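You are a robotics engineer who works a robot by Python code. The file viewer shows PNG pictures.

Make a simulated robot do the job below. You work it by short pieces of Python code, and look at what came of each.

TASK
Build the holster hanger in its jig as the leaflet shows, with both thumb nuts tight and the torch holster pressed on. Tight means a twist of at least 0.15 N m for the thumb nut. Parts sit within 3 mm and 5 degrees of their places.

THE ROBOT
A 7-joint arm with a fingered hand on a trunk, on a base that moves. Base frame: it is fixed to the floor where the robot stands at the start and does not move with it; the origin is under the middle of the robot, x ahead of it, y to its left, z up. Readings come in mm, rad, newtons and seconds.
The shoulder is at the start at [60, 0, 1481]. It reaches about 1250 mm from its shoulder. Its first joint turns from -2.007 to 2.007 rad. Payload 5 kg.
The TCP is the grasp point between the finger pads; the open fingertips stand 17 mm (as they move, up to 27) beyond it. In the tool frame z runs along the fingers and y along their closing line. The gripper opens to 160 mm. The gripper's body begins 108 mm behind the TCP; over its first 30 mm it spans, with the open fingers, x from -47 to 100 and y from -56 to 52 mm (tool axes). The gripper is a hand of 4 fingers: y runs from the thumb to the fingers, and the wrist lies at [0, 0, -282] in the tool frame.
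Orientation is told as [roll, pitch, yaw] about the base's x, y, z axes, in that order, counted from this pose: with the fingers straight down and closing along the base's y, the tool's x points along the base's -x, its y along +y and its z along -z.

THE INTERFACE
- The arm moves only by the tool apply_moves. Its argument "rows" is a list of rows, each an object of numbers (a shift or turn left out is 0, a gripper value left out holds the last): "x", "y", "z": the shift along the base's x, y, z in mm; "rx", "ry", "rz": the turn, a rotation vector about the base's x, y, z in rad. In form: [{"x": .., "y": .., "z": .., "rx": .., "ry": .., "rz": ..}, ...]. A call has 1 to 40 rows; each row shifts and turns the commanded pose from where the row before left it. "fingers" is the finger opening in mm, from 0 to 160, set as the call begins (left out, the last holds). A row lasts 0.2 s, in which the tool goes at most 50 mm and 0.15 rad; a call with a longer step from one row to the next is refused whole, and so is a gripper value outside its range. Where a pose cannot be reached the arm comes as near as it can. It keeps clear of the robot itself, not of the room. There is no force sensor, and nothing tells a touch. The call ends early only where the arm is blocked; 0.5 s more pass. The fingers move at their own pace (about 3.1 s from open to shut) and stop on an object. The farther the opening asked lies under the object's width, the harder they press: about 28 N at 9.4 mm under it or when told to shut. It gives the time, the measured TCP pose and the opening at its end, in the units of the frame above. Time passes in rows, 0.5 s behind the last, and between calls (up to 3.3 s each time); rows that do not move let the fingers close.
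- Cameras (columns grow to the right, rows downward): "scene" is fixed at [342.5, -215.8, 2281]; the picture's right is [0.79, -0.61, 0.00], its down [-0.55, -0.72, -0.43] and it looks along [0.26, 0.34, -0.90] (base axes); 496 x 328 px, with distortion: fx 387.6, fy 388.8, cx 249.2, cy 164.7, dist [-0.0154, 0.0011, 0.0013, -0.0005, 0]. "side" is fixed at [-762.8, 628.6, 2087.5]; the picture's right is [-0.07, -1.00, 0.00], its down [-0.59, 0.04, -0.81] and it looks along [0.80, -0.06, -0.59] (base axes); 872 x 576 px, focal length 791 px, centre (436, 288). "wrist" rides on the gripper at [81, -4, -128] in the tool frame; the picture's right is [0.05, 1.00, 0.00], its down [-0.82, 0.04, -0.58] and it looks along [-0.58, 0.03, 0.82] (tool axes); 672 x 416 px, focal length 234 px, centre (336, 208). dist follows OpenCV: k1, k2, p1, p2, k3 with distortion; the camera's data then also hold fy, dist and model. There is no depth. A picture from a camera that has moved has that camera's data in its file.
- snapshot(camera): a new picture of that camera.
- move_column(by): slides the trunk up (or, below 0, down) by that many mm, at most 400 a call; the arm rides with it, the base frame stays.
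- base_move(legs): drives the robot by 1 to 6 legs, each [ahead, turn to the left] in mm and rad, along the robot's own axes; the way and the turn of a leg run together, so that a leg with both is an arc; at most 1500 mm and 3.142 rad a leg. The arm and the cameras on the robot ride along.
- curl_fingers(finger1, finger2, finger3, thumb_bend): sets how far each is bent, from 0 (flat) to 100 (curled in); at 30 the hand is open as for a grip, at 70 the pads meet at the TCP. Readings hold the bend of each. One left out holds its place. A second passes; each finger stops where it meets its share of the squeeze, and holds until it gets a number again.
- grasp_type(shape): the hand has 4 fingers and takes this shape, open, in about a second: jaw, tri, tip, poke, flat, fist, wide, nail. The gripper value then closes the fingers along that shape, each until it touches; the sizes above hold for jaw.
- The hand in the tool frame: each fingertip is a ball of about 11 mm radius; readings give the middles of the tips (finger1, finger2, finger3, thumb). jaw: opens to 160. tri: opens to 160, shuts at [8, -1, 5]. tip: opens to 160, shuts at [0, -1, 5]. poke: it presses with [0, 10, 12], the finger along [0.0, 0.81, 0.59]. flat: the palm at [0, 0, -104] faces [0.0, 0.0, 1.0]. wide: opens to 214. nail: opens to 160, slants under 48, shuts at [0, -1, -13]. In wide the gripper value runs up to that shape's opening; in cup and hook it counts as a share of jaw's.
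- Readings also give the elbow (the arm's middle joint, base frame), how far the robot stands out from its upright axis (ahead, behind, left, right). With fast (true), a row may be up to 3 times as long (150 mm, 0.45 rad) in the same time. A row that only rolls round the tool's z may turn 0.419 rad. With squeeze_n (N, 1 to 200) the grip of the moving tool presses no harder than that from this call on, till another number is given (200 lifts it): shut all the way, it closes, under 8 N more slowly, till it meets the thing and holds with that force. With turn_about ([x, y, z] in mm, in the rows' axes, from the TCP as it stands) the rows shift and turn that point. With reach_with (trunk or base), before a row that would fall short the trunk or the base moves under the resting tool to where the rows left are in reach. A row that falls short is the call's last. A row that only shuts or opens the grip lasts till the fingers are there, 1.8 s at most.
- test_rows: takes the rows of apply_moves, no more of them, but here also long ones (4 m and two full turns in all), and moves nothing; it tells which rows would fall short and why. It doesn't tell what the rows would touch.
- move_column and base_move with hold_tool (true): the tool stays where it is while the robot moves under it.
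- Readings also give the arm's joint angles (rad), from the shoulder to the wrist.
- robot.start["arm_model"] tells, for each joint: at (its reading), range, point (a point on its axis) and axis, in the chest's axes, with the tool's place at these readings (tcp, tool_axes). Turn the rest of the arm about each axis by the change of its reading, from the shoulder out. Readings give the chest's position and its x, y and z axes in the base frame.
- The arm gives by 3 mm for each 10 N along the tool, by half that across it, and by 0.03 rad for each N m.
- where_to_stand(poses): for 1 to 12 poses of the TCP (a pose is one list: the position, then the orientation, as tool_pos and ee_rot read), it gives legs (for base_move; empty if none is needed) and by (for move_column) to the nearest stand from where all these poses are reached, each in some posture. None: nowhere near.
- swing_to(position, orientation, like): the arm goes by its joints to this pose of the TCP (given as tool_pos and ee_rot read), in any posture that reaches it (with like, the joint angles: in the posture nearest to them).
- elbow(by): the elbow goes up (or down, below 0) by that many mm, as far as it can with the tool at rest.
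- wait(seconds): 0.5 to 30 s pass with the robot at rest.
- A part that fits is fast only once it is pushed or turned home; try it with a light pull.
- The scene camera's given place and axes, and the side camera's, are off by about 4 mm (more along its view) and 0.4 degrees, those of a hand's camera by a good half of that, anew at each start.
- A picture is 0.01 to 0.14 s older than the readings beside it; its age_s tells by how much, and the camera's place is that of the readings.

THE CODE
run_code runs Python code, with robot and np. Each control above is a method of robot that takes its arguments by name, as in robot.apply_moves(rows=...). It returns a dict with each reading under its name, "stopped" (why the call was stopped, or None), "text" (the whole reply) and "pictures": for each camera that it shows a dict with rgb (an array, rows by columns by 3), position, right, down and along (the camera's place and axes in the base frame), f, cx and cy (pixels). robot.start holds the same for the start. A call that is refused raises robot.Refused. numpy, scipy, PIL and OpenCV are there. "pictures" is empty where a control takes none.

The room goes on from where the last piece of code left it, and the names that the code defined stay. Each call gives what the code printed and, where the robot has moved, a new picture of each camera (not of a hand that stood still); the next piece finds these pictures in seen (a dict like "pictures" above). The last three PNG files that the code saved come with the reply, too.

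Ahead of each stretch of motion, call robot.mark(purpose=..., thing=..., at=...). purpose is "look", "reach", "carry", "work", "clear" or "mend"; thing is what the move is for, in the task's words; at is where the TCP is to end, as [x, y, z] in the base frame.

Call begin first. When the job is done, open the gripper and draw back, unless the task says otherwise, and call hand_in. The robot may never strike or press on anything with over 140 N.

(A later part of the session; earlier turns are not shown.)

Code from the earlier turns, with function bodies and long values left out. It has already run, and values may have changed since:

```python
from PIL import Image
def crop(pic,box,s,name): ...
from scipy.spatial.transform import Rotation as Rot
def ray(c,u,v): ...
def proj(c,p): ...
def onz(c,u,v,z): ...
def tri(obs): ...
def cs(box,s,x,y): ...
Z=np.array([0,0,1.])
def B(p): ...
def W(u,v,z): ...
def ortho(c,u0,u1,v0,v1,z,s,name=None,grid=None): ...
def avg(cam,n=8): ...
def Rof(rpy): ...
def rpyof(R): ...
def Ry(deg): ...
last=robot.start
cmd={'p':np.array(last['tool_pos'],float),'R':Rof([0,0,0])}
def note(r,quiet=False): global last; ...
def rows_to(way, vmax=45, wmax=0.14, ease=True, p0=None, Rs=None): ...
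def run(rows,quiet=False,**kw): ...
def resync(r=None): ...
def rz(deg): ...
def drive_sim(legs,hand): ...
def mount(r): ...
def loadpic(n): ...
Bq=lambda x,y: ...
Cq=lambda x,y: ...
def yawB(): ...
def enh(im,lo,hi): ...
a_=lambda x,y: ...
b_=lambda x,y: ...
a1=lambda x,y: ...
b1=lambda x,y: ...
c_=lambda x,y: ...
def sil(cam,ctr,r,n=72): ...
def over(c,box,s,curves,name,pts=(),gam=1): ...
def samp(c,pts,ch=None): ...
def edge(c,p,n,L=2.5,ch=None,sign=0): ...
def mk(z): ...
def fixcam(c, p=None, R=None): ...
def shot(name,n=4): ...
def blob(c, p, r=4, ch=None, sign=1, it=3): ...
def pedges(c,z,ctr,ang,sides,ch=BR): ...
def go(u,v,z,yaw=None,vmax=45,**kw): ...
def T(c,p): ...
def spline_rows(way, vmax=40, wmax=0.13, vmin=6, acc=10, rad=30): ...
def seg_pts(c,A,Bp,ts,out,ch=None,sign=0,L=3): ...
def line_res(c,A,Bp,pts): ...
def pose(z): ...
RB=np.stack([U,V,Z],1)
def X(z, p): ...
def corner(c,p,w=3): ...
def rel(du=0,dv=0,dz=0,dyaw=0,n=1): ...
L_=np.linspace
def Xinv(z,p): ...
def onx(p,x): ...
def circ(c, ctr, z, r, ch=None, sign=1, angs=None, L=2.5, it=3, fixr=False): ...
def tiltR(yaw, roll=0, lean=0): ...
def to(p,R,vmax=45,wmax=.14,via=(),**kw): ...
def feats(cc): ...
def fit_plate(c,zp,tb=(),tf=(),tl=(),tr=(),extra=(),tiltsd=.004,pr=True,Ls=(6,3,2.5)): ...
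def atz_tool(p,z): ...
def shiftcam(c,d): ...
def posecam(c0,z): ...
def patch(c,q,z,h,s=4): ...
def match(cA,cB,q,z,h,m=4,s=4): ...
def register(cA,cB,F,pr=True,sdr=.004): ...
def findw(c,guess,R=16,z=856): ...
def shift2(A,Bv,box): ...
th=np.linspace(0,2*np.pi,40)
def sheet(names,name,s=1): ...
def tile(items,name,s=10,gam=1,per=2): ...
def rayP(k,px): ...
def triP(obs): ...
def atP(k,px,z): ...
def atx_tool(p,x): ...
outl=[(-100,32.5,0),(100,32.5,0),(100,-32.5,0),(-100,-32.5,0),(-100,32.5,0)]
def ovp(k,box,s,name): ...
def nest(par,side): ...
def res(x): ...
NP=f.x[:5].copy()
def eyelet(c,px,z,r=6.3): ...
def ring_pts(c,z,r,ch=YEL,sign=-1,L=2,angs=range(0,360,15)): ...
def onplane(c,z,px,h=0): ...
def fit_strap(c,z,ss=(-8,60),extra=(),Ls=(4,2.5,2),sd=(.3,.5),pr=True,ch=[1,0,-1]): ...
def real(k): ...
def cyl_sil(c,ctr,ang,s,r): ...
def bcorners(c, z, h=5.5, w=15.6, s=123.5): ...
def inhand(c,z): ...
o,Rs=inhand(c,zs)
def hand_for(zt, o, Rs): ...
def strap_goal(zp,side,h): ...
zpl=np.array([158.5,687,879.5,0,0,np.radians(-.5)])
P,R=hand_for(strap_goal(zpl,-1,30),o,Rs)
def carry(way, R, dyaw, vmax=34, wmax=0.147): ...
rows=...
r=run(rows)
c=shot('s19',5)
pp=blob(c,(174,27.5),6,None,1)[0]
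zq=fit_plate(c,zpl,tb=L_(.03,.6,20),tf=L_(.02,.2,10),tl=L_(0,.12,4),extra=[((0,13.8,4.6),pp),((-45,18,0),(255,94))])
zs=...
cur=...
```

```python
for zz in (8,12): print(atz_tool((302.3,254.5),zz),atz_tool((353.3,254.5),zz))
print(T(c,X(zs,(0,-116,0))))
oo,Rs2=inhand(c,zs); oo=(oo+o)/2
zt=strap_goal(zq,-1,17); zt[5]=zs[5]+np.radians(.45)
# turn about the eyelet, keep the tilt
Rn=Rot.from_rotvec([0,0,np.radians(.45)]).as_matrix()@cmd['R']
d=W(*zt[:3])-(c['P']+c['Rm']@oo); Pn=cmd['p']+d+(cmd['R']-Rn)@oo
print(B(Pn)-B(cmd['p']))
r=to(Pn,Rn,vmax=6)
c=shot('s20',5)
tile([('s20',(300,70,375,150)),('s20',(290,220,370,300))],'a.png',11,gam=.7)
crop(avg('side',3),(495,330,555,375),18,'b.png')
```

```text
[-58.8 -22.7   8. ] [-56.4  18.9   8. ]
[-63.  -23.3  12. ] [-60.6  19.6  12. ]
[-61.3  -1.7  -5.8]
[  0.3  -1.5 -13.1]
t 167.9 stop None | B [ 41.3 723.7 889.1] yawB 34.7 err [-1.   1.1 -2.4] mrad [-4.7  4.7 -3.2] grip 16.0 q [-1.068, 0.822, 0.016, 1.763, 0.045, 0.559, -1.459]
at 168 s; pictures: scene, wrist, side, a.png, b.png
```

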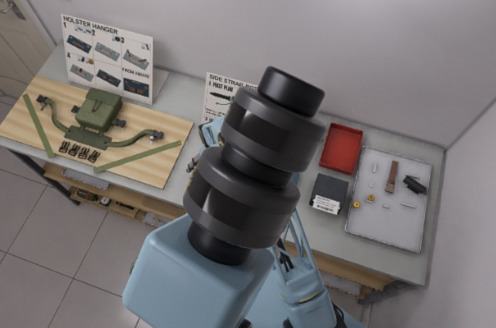

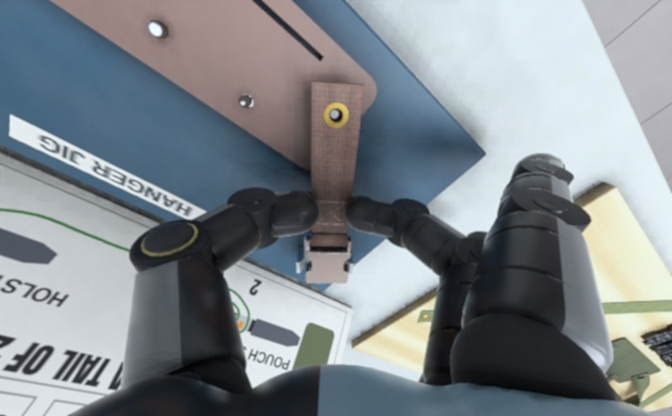

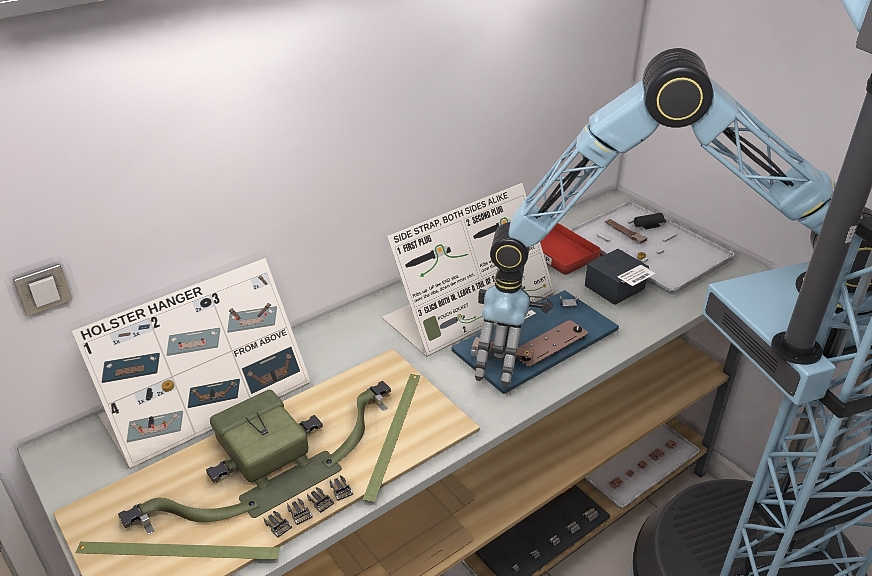

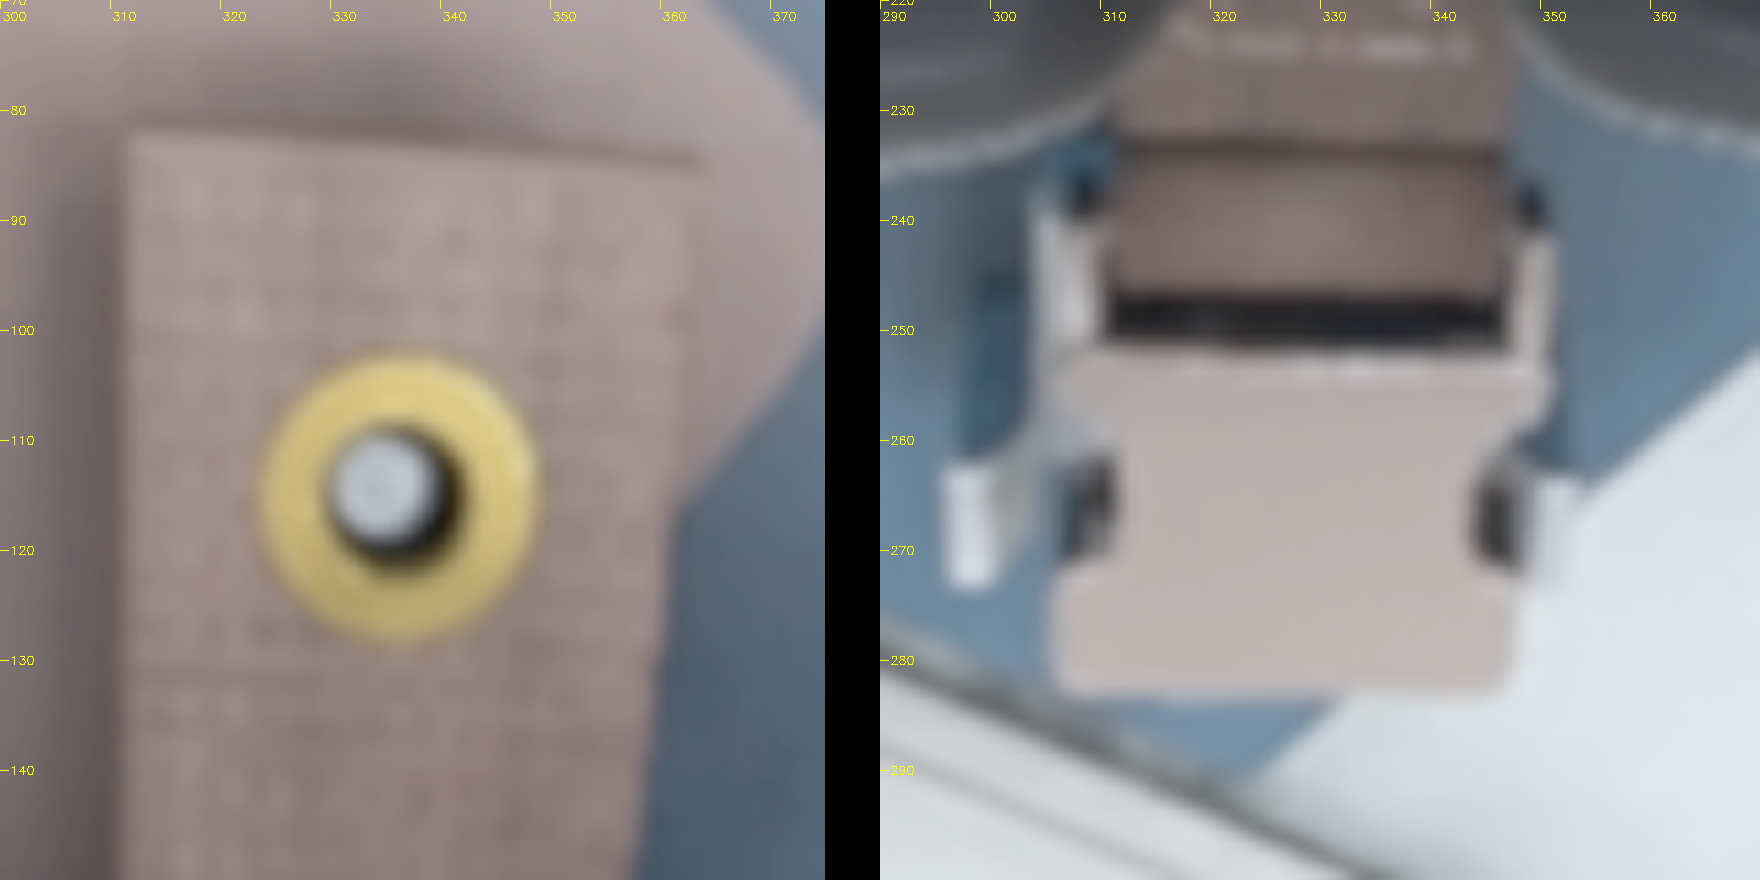

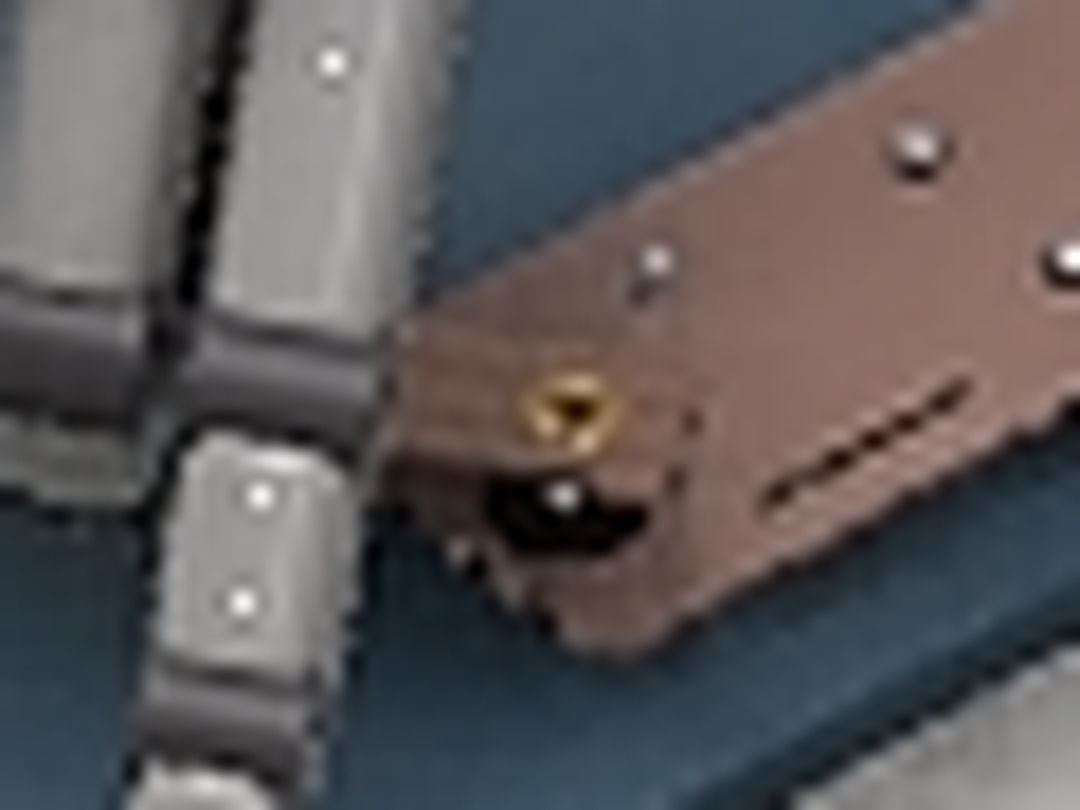

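```python
Rn=Rot.from_rotvec([0,0,np.radians(-.6)]).as_matrix()@cmd['R']
Pn=cmd['p']+cmd['R']@np.array([-.55,-1.3,0])
r=to(Pn-10*Z,Rn,vmax=3,via=[(Pn,1)])
c=shot('s21',5)
tile([('s21',(300,70,375,150)),('s21',(290,220,370,300))],'a.png',11,gam=.7)
crop(avg('side',3),(460,325,560,385),12,'b.png')
```

```text
t 169.2 stop None | B [ 44.3 723.8 879.2] yawB 34.3 err [ 1.3  0.1 -2.2] mrad [-3.5  3.1 -0.7] grip 16.4 q [-1.066, 0.838, 0.016, 1.761, 0.047, 0.545, -1.454]
at 169 s; pictures: scene, wrist, side, a.png, b.png
```

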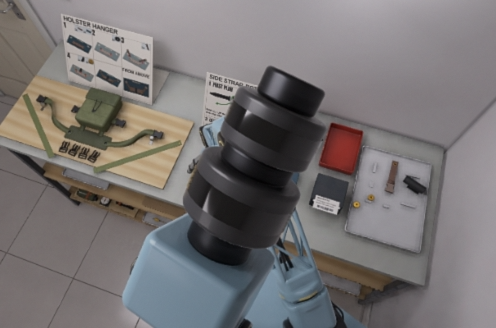

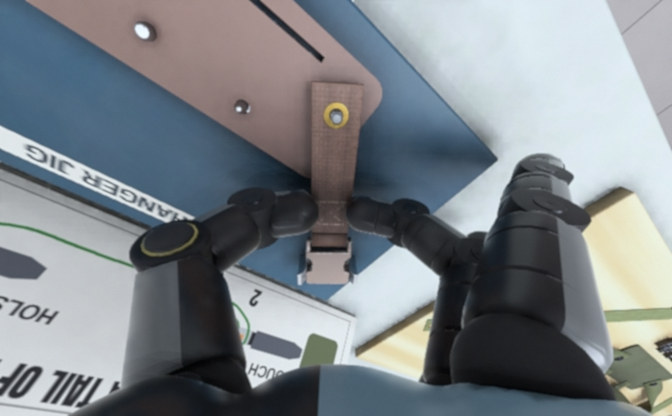

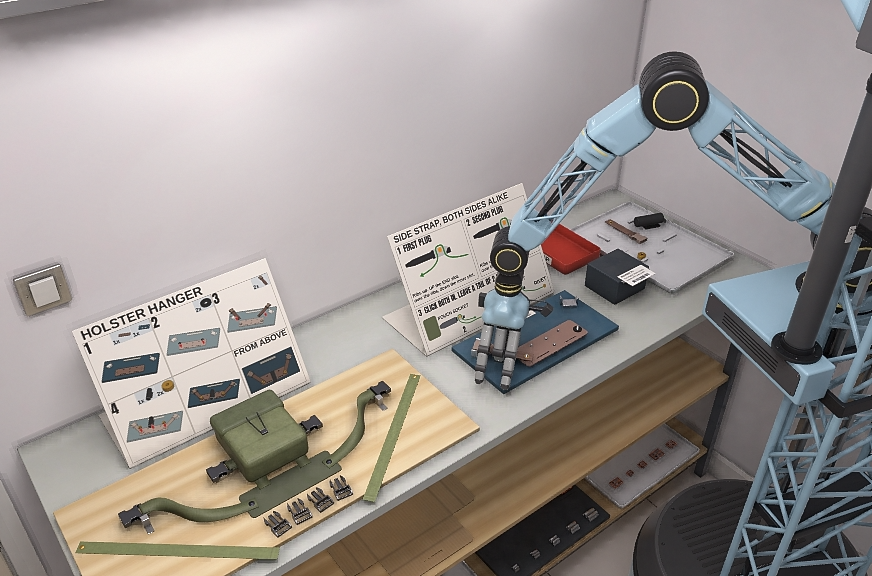

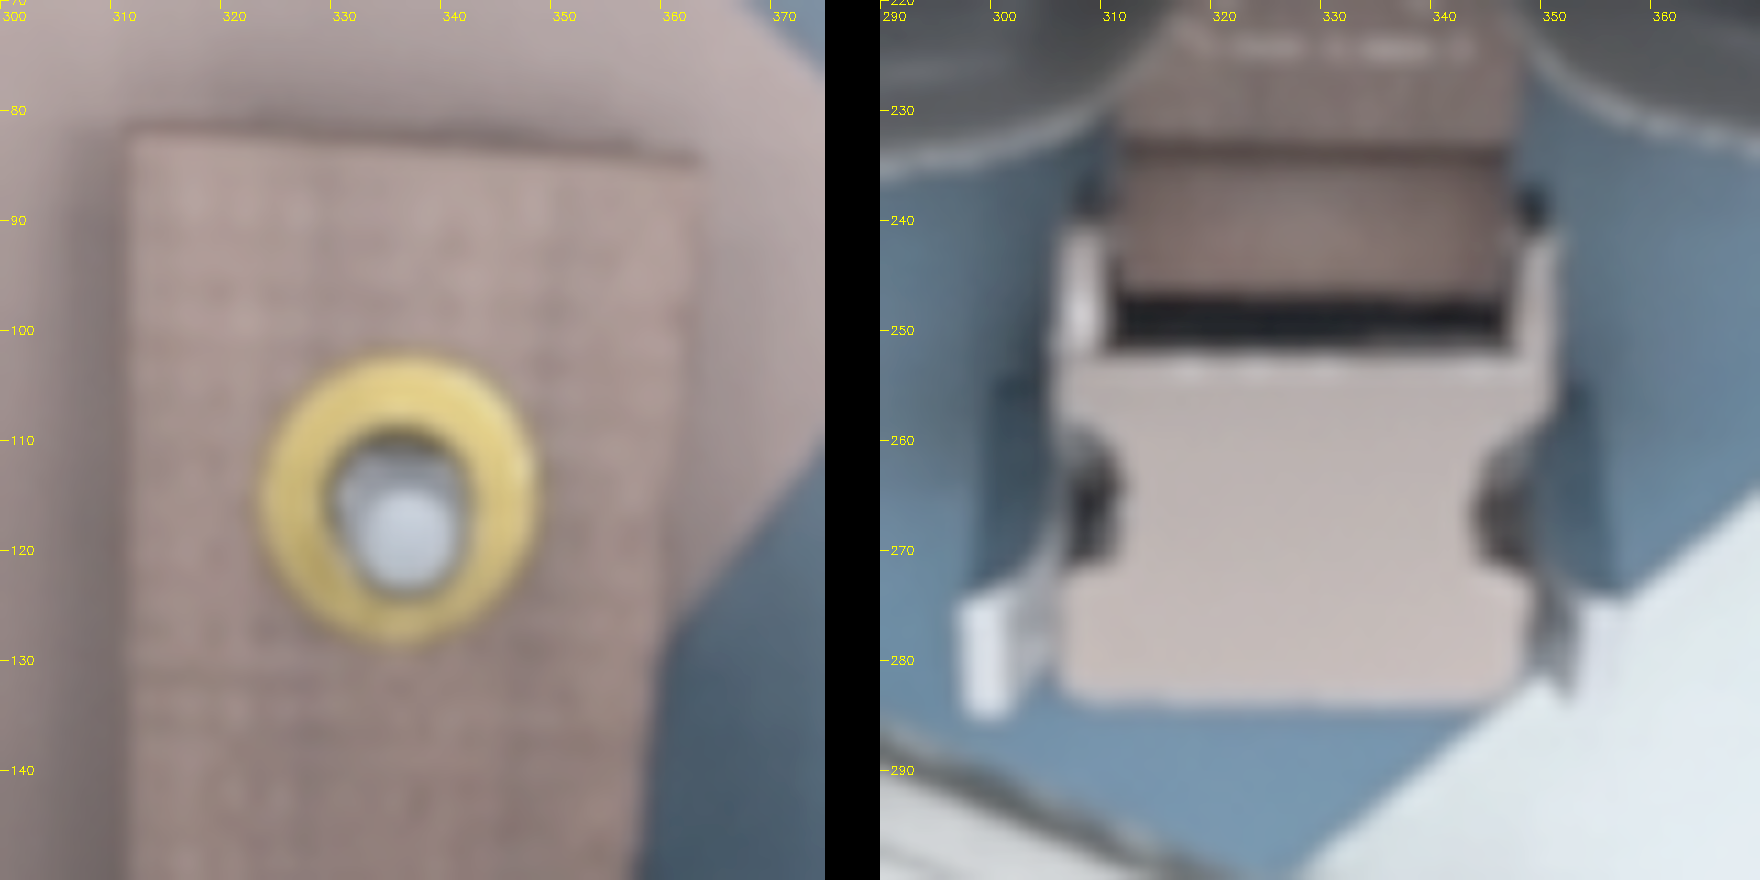

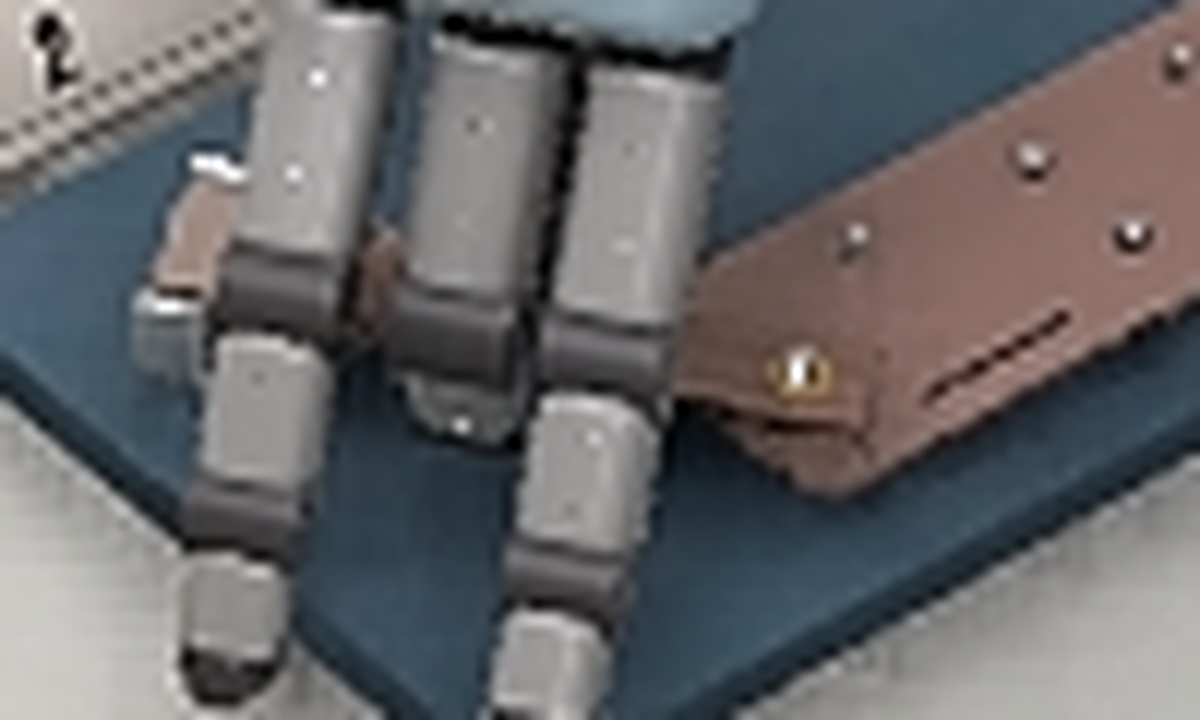

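```python
robot.mark(purpose='clear',thing='first strap',at=W(48,724,925).tolist())
r=run(rel(n=1),fingers=32); print(r['bend'],r['fingertips'])
r=run(rel(dz=6)+rel(dz=14)+rel(du=3,dz=16)+rel(du=2,dz=8))
c=shot('s22',5)
Image.fromarray(c['rgb']).resize((1344,832),Image.LANCZOS).save('w.png')
```

```text
t 170.9 stop None | B [ 44.3 723.8 879.5] yawB 34.3 err [ 1.3  0.1 -1.9] mrad [-3.5  3.1 -0.7] grip 31.5 q [-1.066, 0.838, 0.016, 1.761, 0.047, 0.543, -1.454]
[3.0, 67.0, 2.0, 52.0] [[30.6, 121.0, -11.3], [0.0, 26.4, -12.0], [-30.6, 123.9, -14.7], [0.2, -29.3, -14.2]]
t 172.2 stop None | B [ 47.6 724.  923.8] yawB 34.3 err [-0.4  0.2 -1.6] mrad [-3.5  3.1 -0.7] grip 31.5 q [-1.073, 0.763, -0.002, 1.78, 0.066, 0.6, -1.473]
at 172 s; pictures: scene, wrist, side, w.png
```

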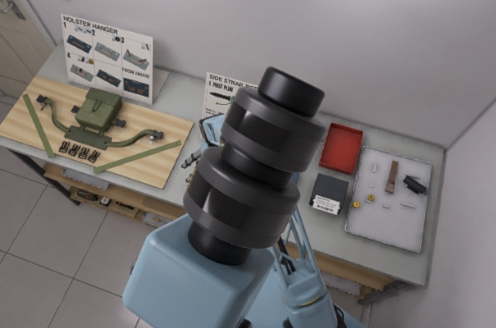

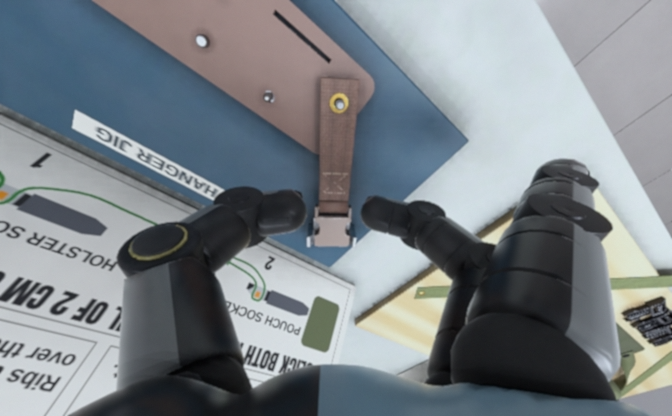

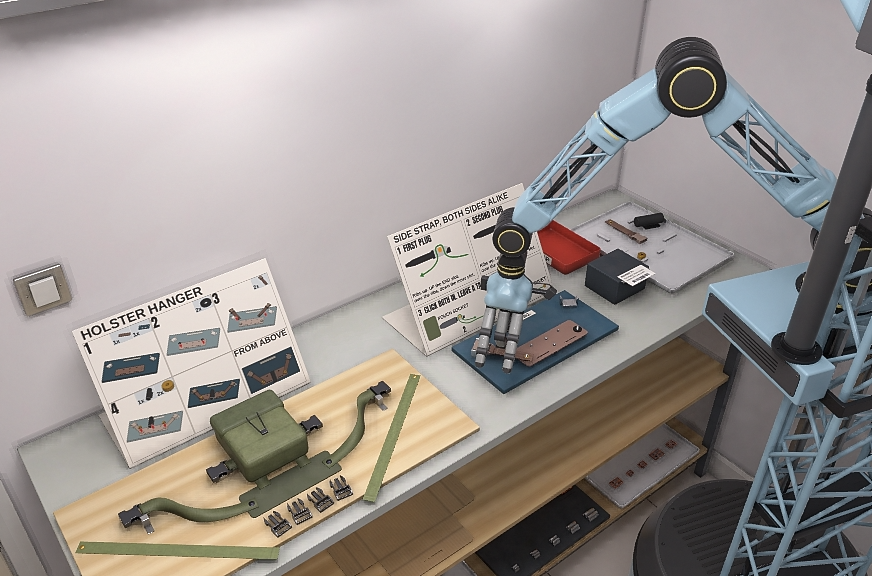

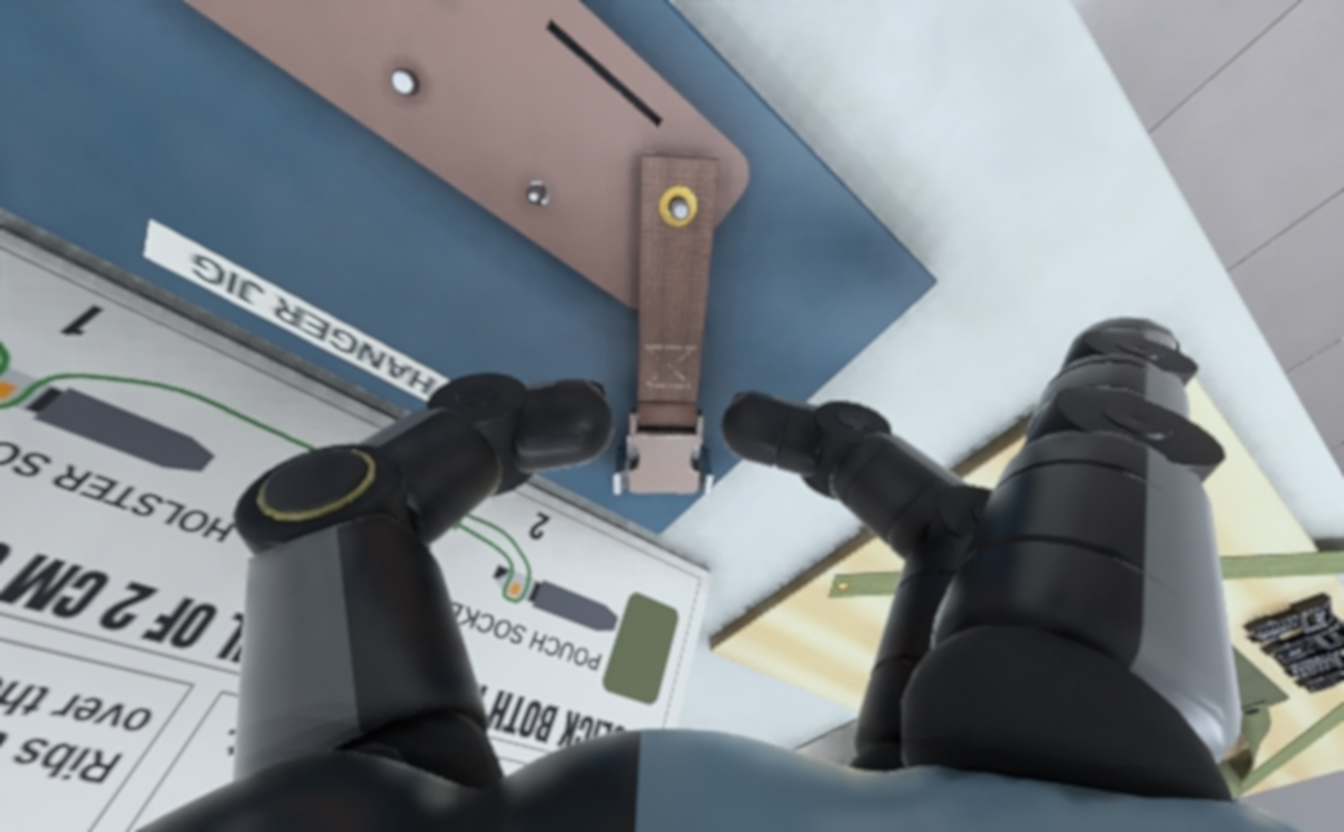

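```python
robot.mark(purpose='reach',thing='second strap',at=W(708.5,953,859).tolist())
R=tiltR(-176.6,4,0); dy=-176.6-yawB()
rows=carry([(W(150,728,975),-28),(W(420,780,1000),-105),(W(600,880,985),-170),(W(700,948,935),dy+3),(W(708.5,953,897),dy)],R,dy,vmax=40)
print(len(rows),max(np.linalg.norm([x['rx'],x['ry'],x['rz']]) for x in rows))
r=run(rows)
c=shot('t0',5)
zs=fit_strap(c,[*B(onz(c,*proj(c,W(708,981.5,866))[0],866)),0,0,-.03],ss=(-8,40),sd=(.005,.005),Ls=(6,4,2.5,2))
Image.fromarray(c['rgb']).resize((1344,832),Image.LANCZOS).save('w.png')
crop(avg('side',3),(580,170,700,260),10,'b.png')
```

```text
30 0.14290345891960035
t 178.7 stop None | B [708.4 953.7 895.8] yawB -176.8 err [-0.1  0.7 -1.2] mrad [ 0.1 -1.2 -3.8] grip 31.6 q [-0.611, 1.089, -0.829, 1.587, 0.909, 0.864, 0.651]
strap [707.  982.8 866. ] [0.06, -0.24, -0.96] cost 24.0 66
at 179 s; pictures: scene, wrist, side, w.png, b.png
```

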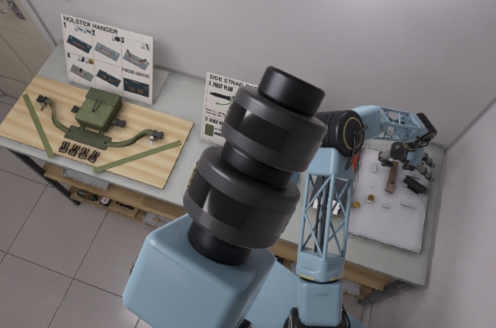

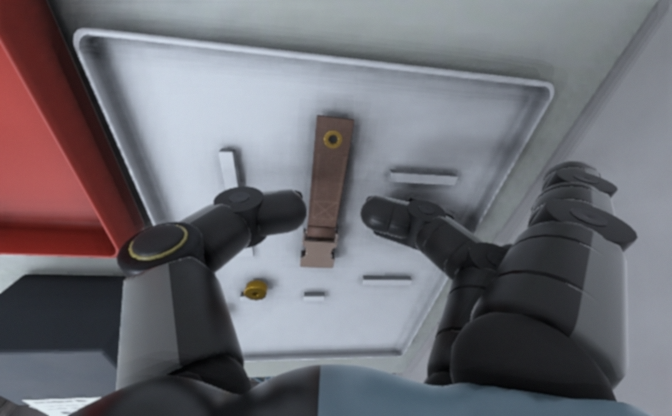

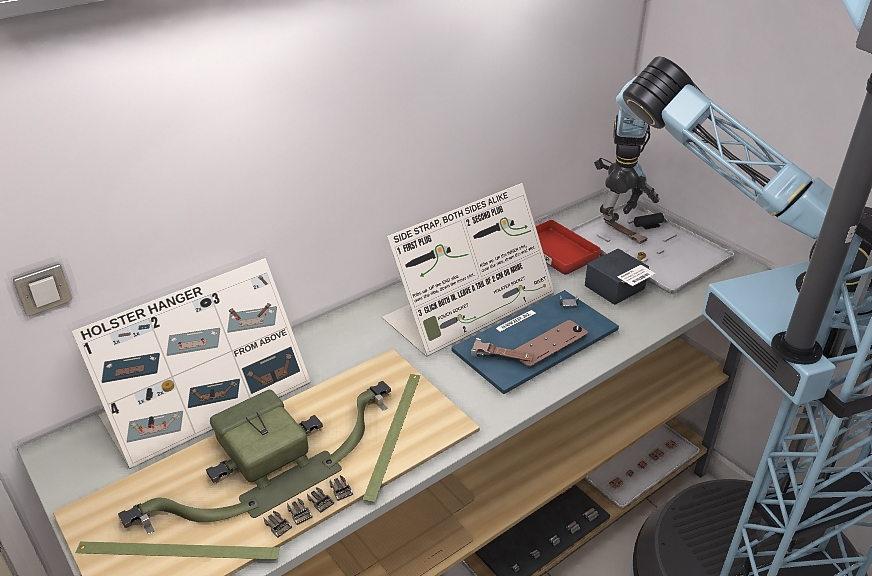

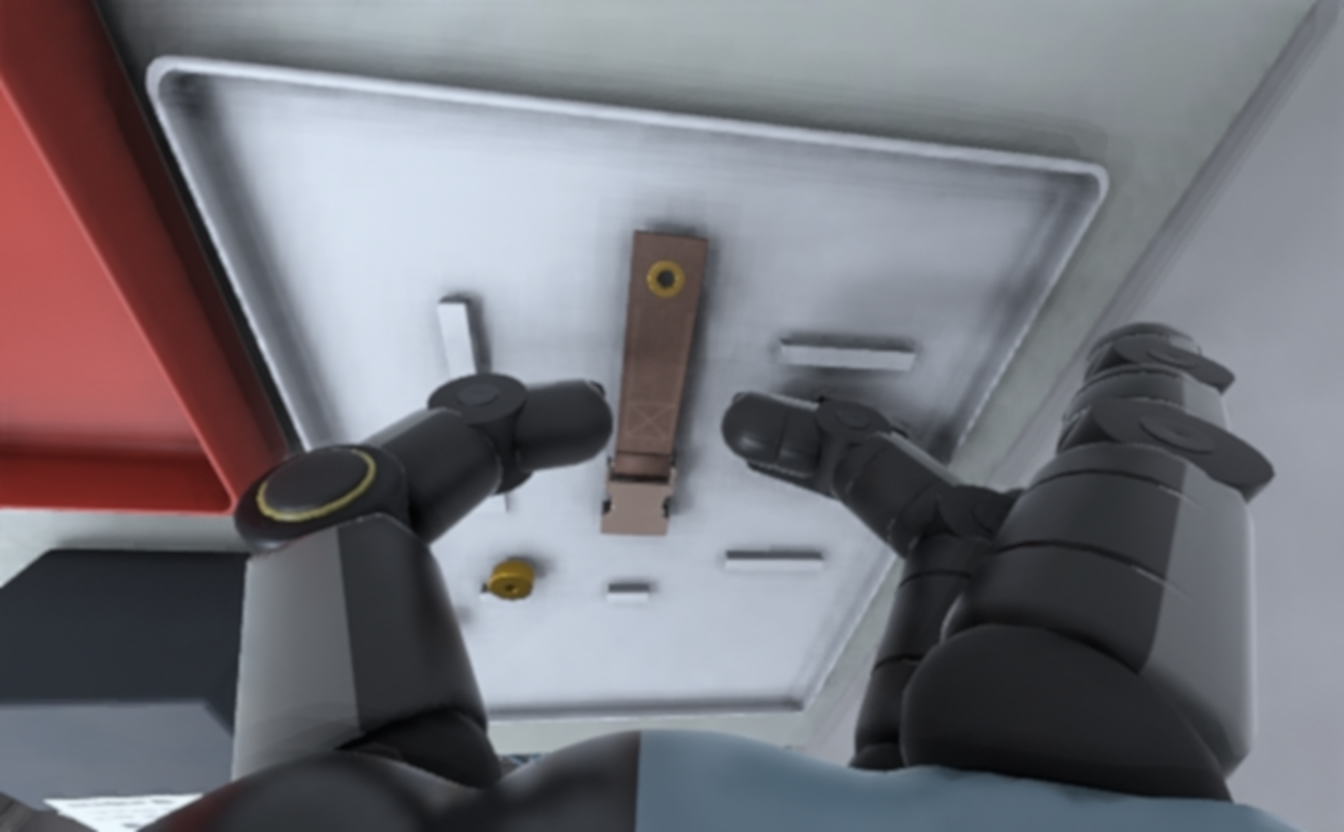

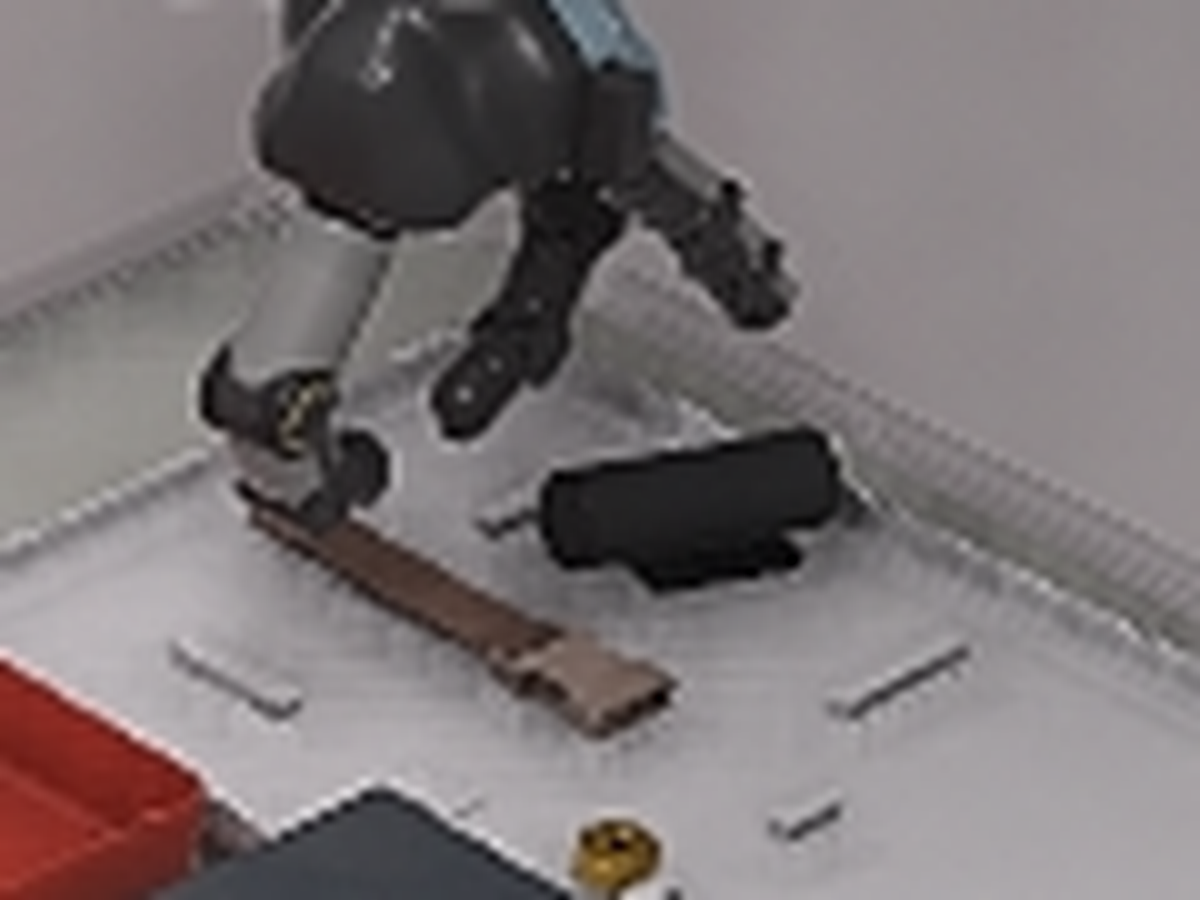

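```python
print(last['fingertips'])
rows=sum([rel(du=-.1,dv=.1,dz=d) for d in (-6,-10,-9,-6,-3.5,-2,-.8)],[])
r=run(rows)
c=shot('t1',5)
zs=fit_strap(c,zs,ss=(-8,18),sd=(.005,.005)); print(T(c,X(zs,(0,0,0))),T(c,X(zs,(0,-29,0))))
Image.fromarray(c['rgb']).resize((1344,832),Image.LANCZOS).save('w.png')
crop(avg('side',3),(580,170,700,260),10,'b.png')
```

```text
[[29.8, 125.0, -15.4], [0.1, 26.8, -12.6], [-30.6, 123.9, -14.7], [0.2, -29.3, -14.2]]
t 180.4 stop None | B [706.9 953.2 857.4] yawB -176.8 err [-0.9 -0.5 -2.3] mrad [ 0.1 -2.2 -3.8] grip 31.6 q [-0.588, 1.133, -0.787, 1.574, 0.934, 0.819, 0.642]
strap [706.  983.7 867.2] [0.16, -0.52, -0.69] cost 27.8 66
[30.   0.5 -7.5] [ 1.1 -1.5 -7.6]
at 180 s; pictures: scene, wrist, side, w.png, b.png
```

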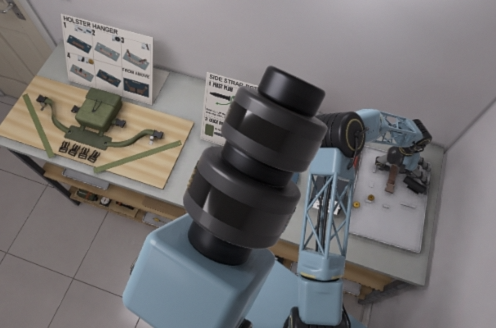

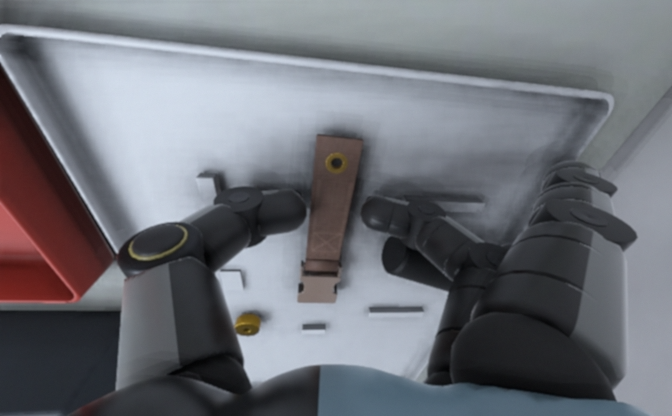

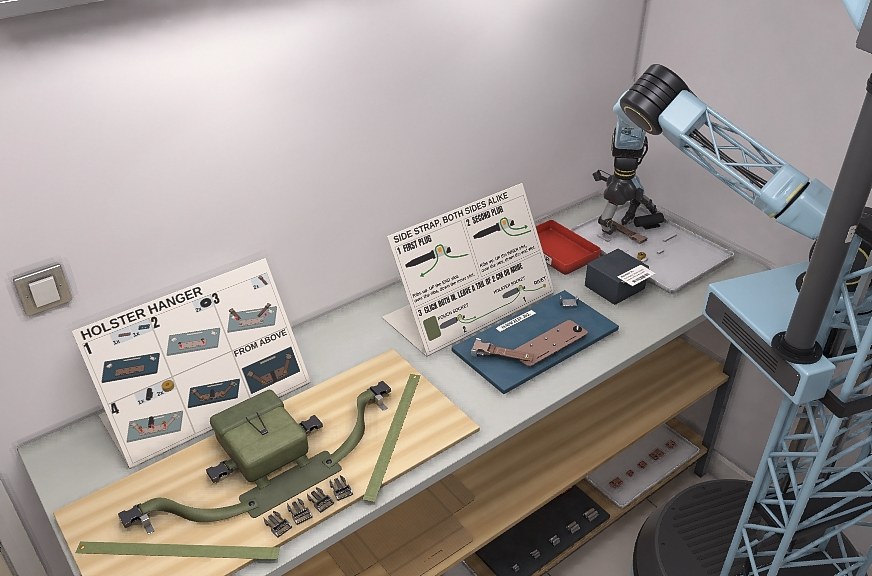

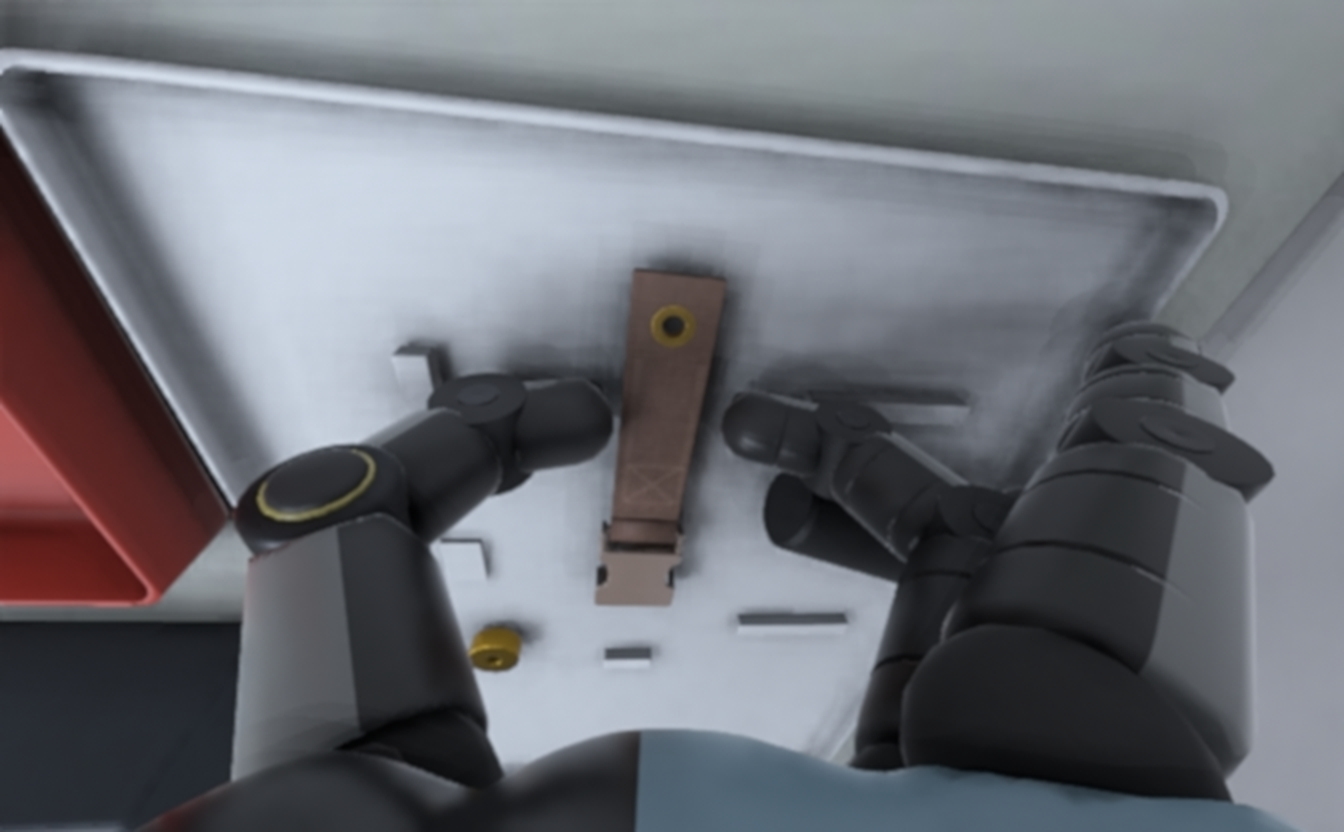

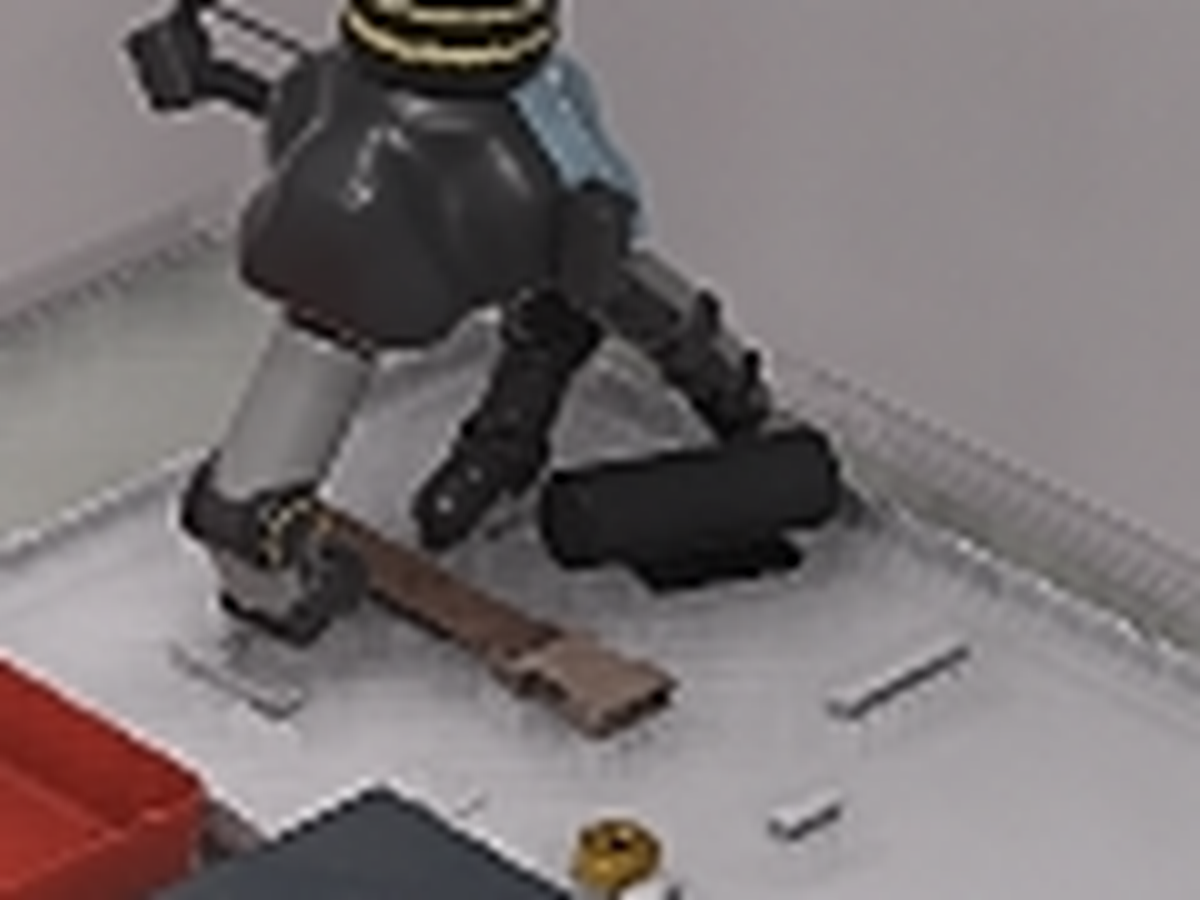

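```python
robot.mark(purpose='carry',thing='second strap',at=W(260,704,881).tolist())
rows=sum([rel(dz=d) for d in (.15,.15,.15,.15,.2,.3,.4,.9,1.8,3.3,5.5,7,7)],[])
r=run(rows,fingers=7,squeeze_n=9); print(r['bend'],r['fingertips'])
c=shot('t2',5)
tile([('t1',(270,120,400,320)),('t2',(270,120,400,320))],'a.png',5,gam=.6)
crop(avg('side',3),(580,170,700,260),10,'b.png')
```

```text
t 183.8 stop None | B [707.8 952.9 884.7] yawB -176.8 err [ 0.  -0.8 -2. ] mrad [ 2.1 -1.1 -3.8] grip 15.6 q [-0.607, 1.103, -0.82, 1.585, 0.923, 0.85, 0.644]
[16.0, 72.0, 15.0, 56.0] [[29.8, 108.8, -2.4], [-0.1, 18.5, -11.6], [-29.7, 109.2, -3.0], [0.3, -21.4, -14.5]]
at 184 s; pictures: scene, wrist, side, a.png, b.png
```

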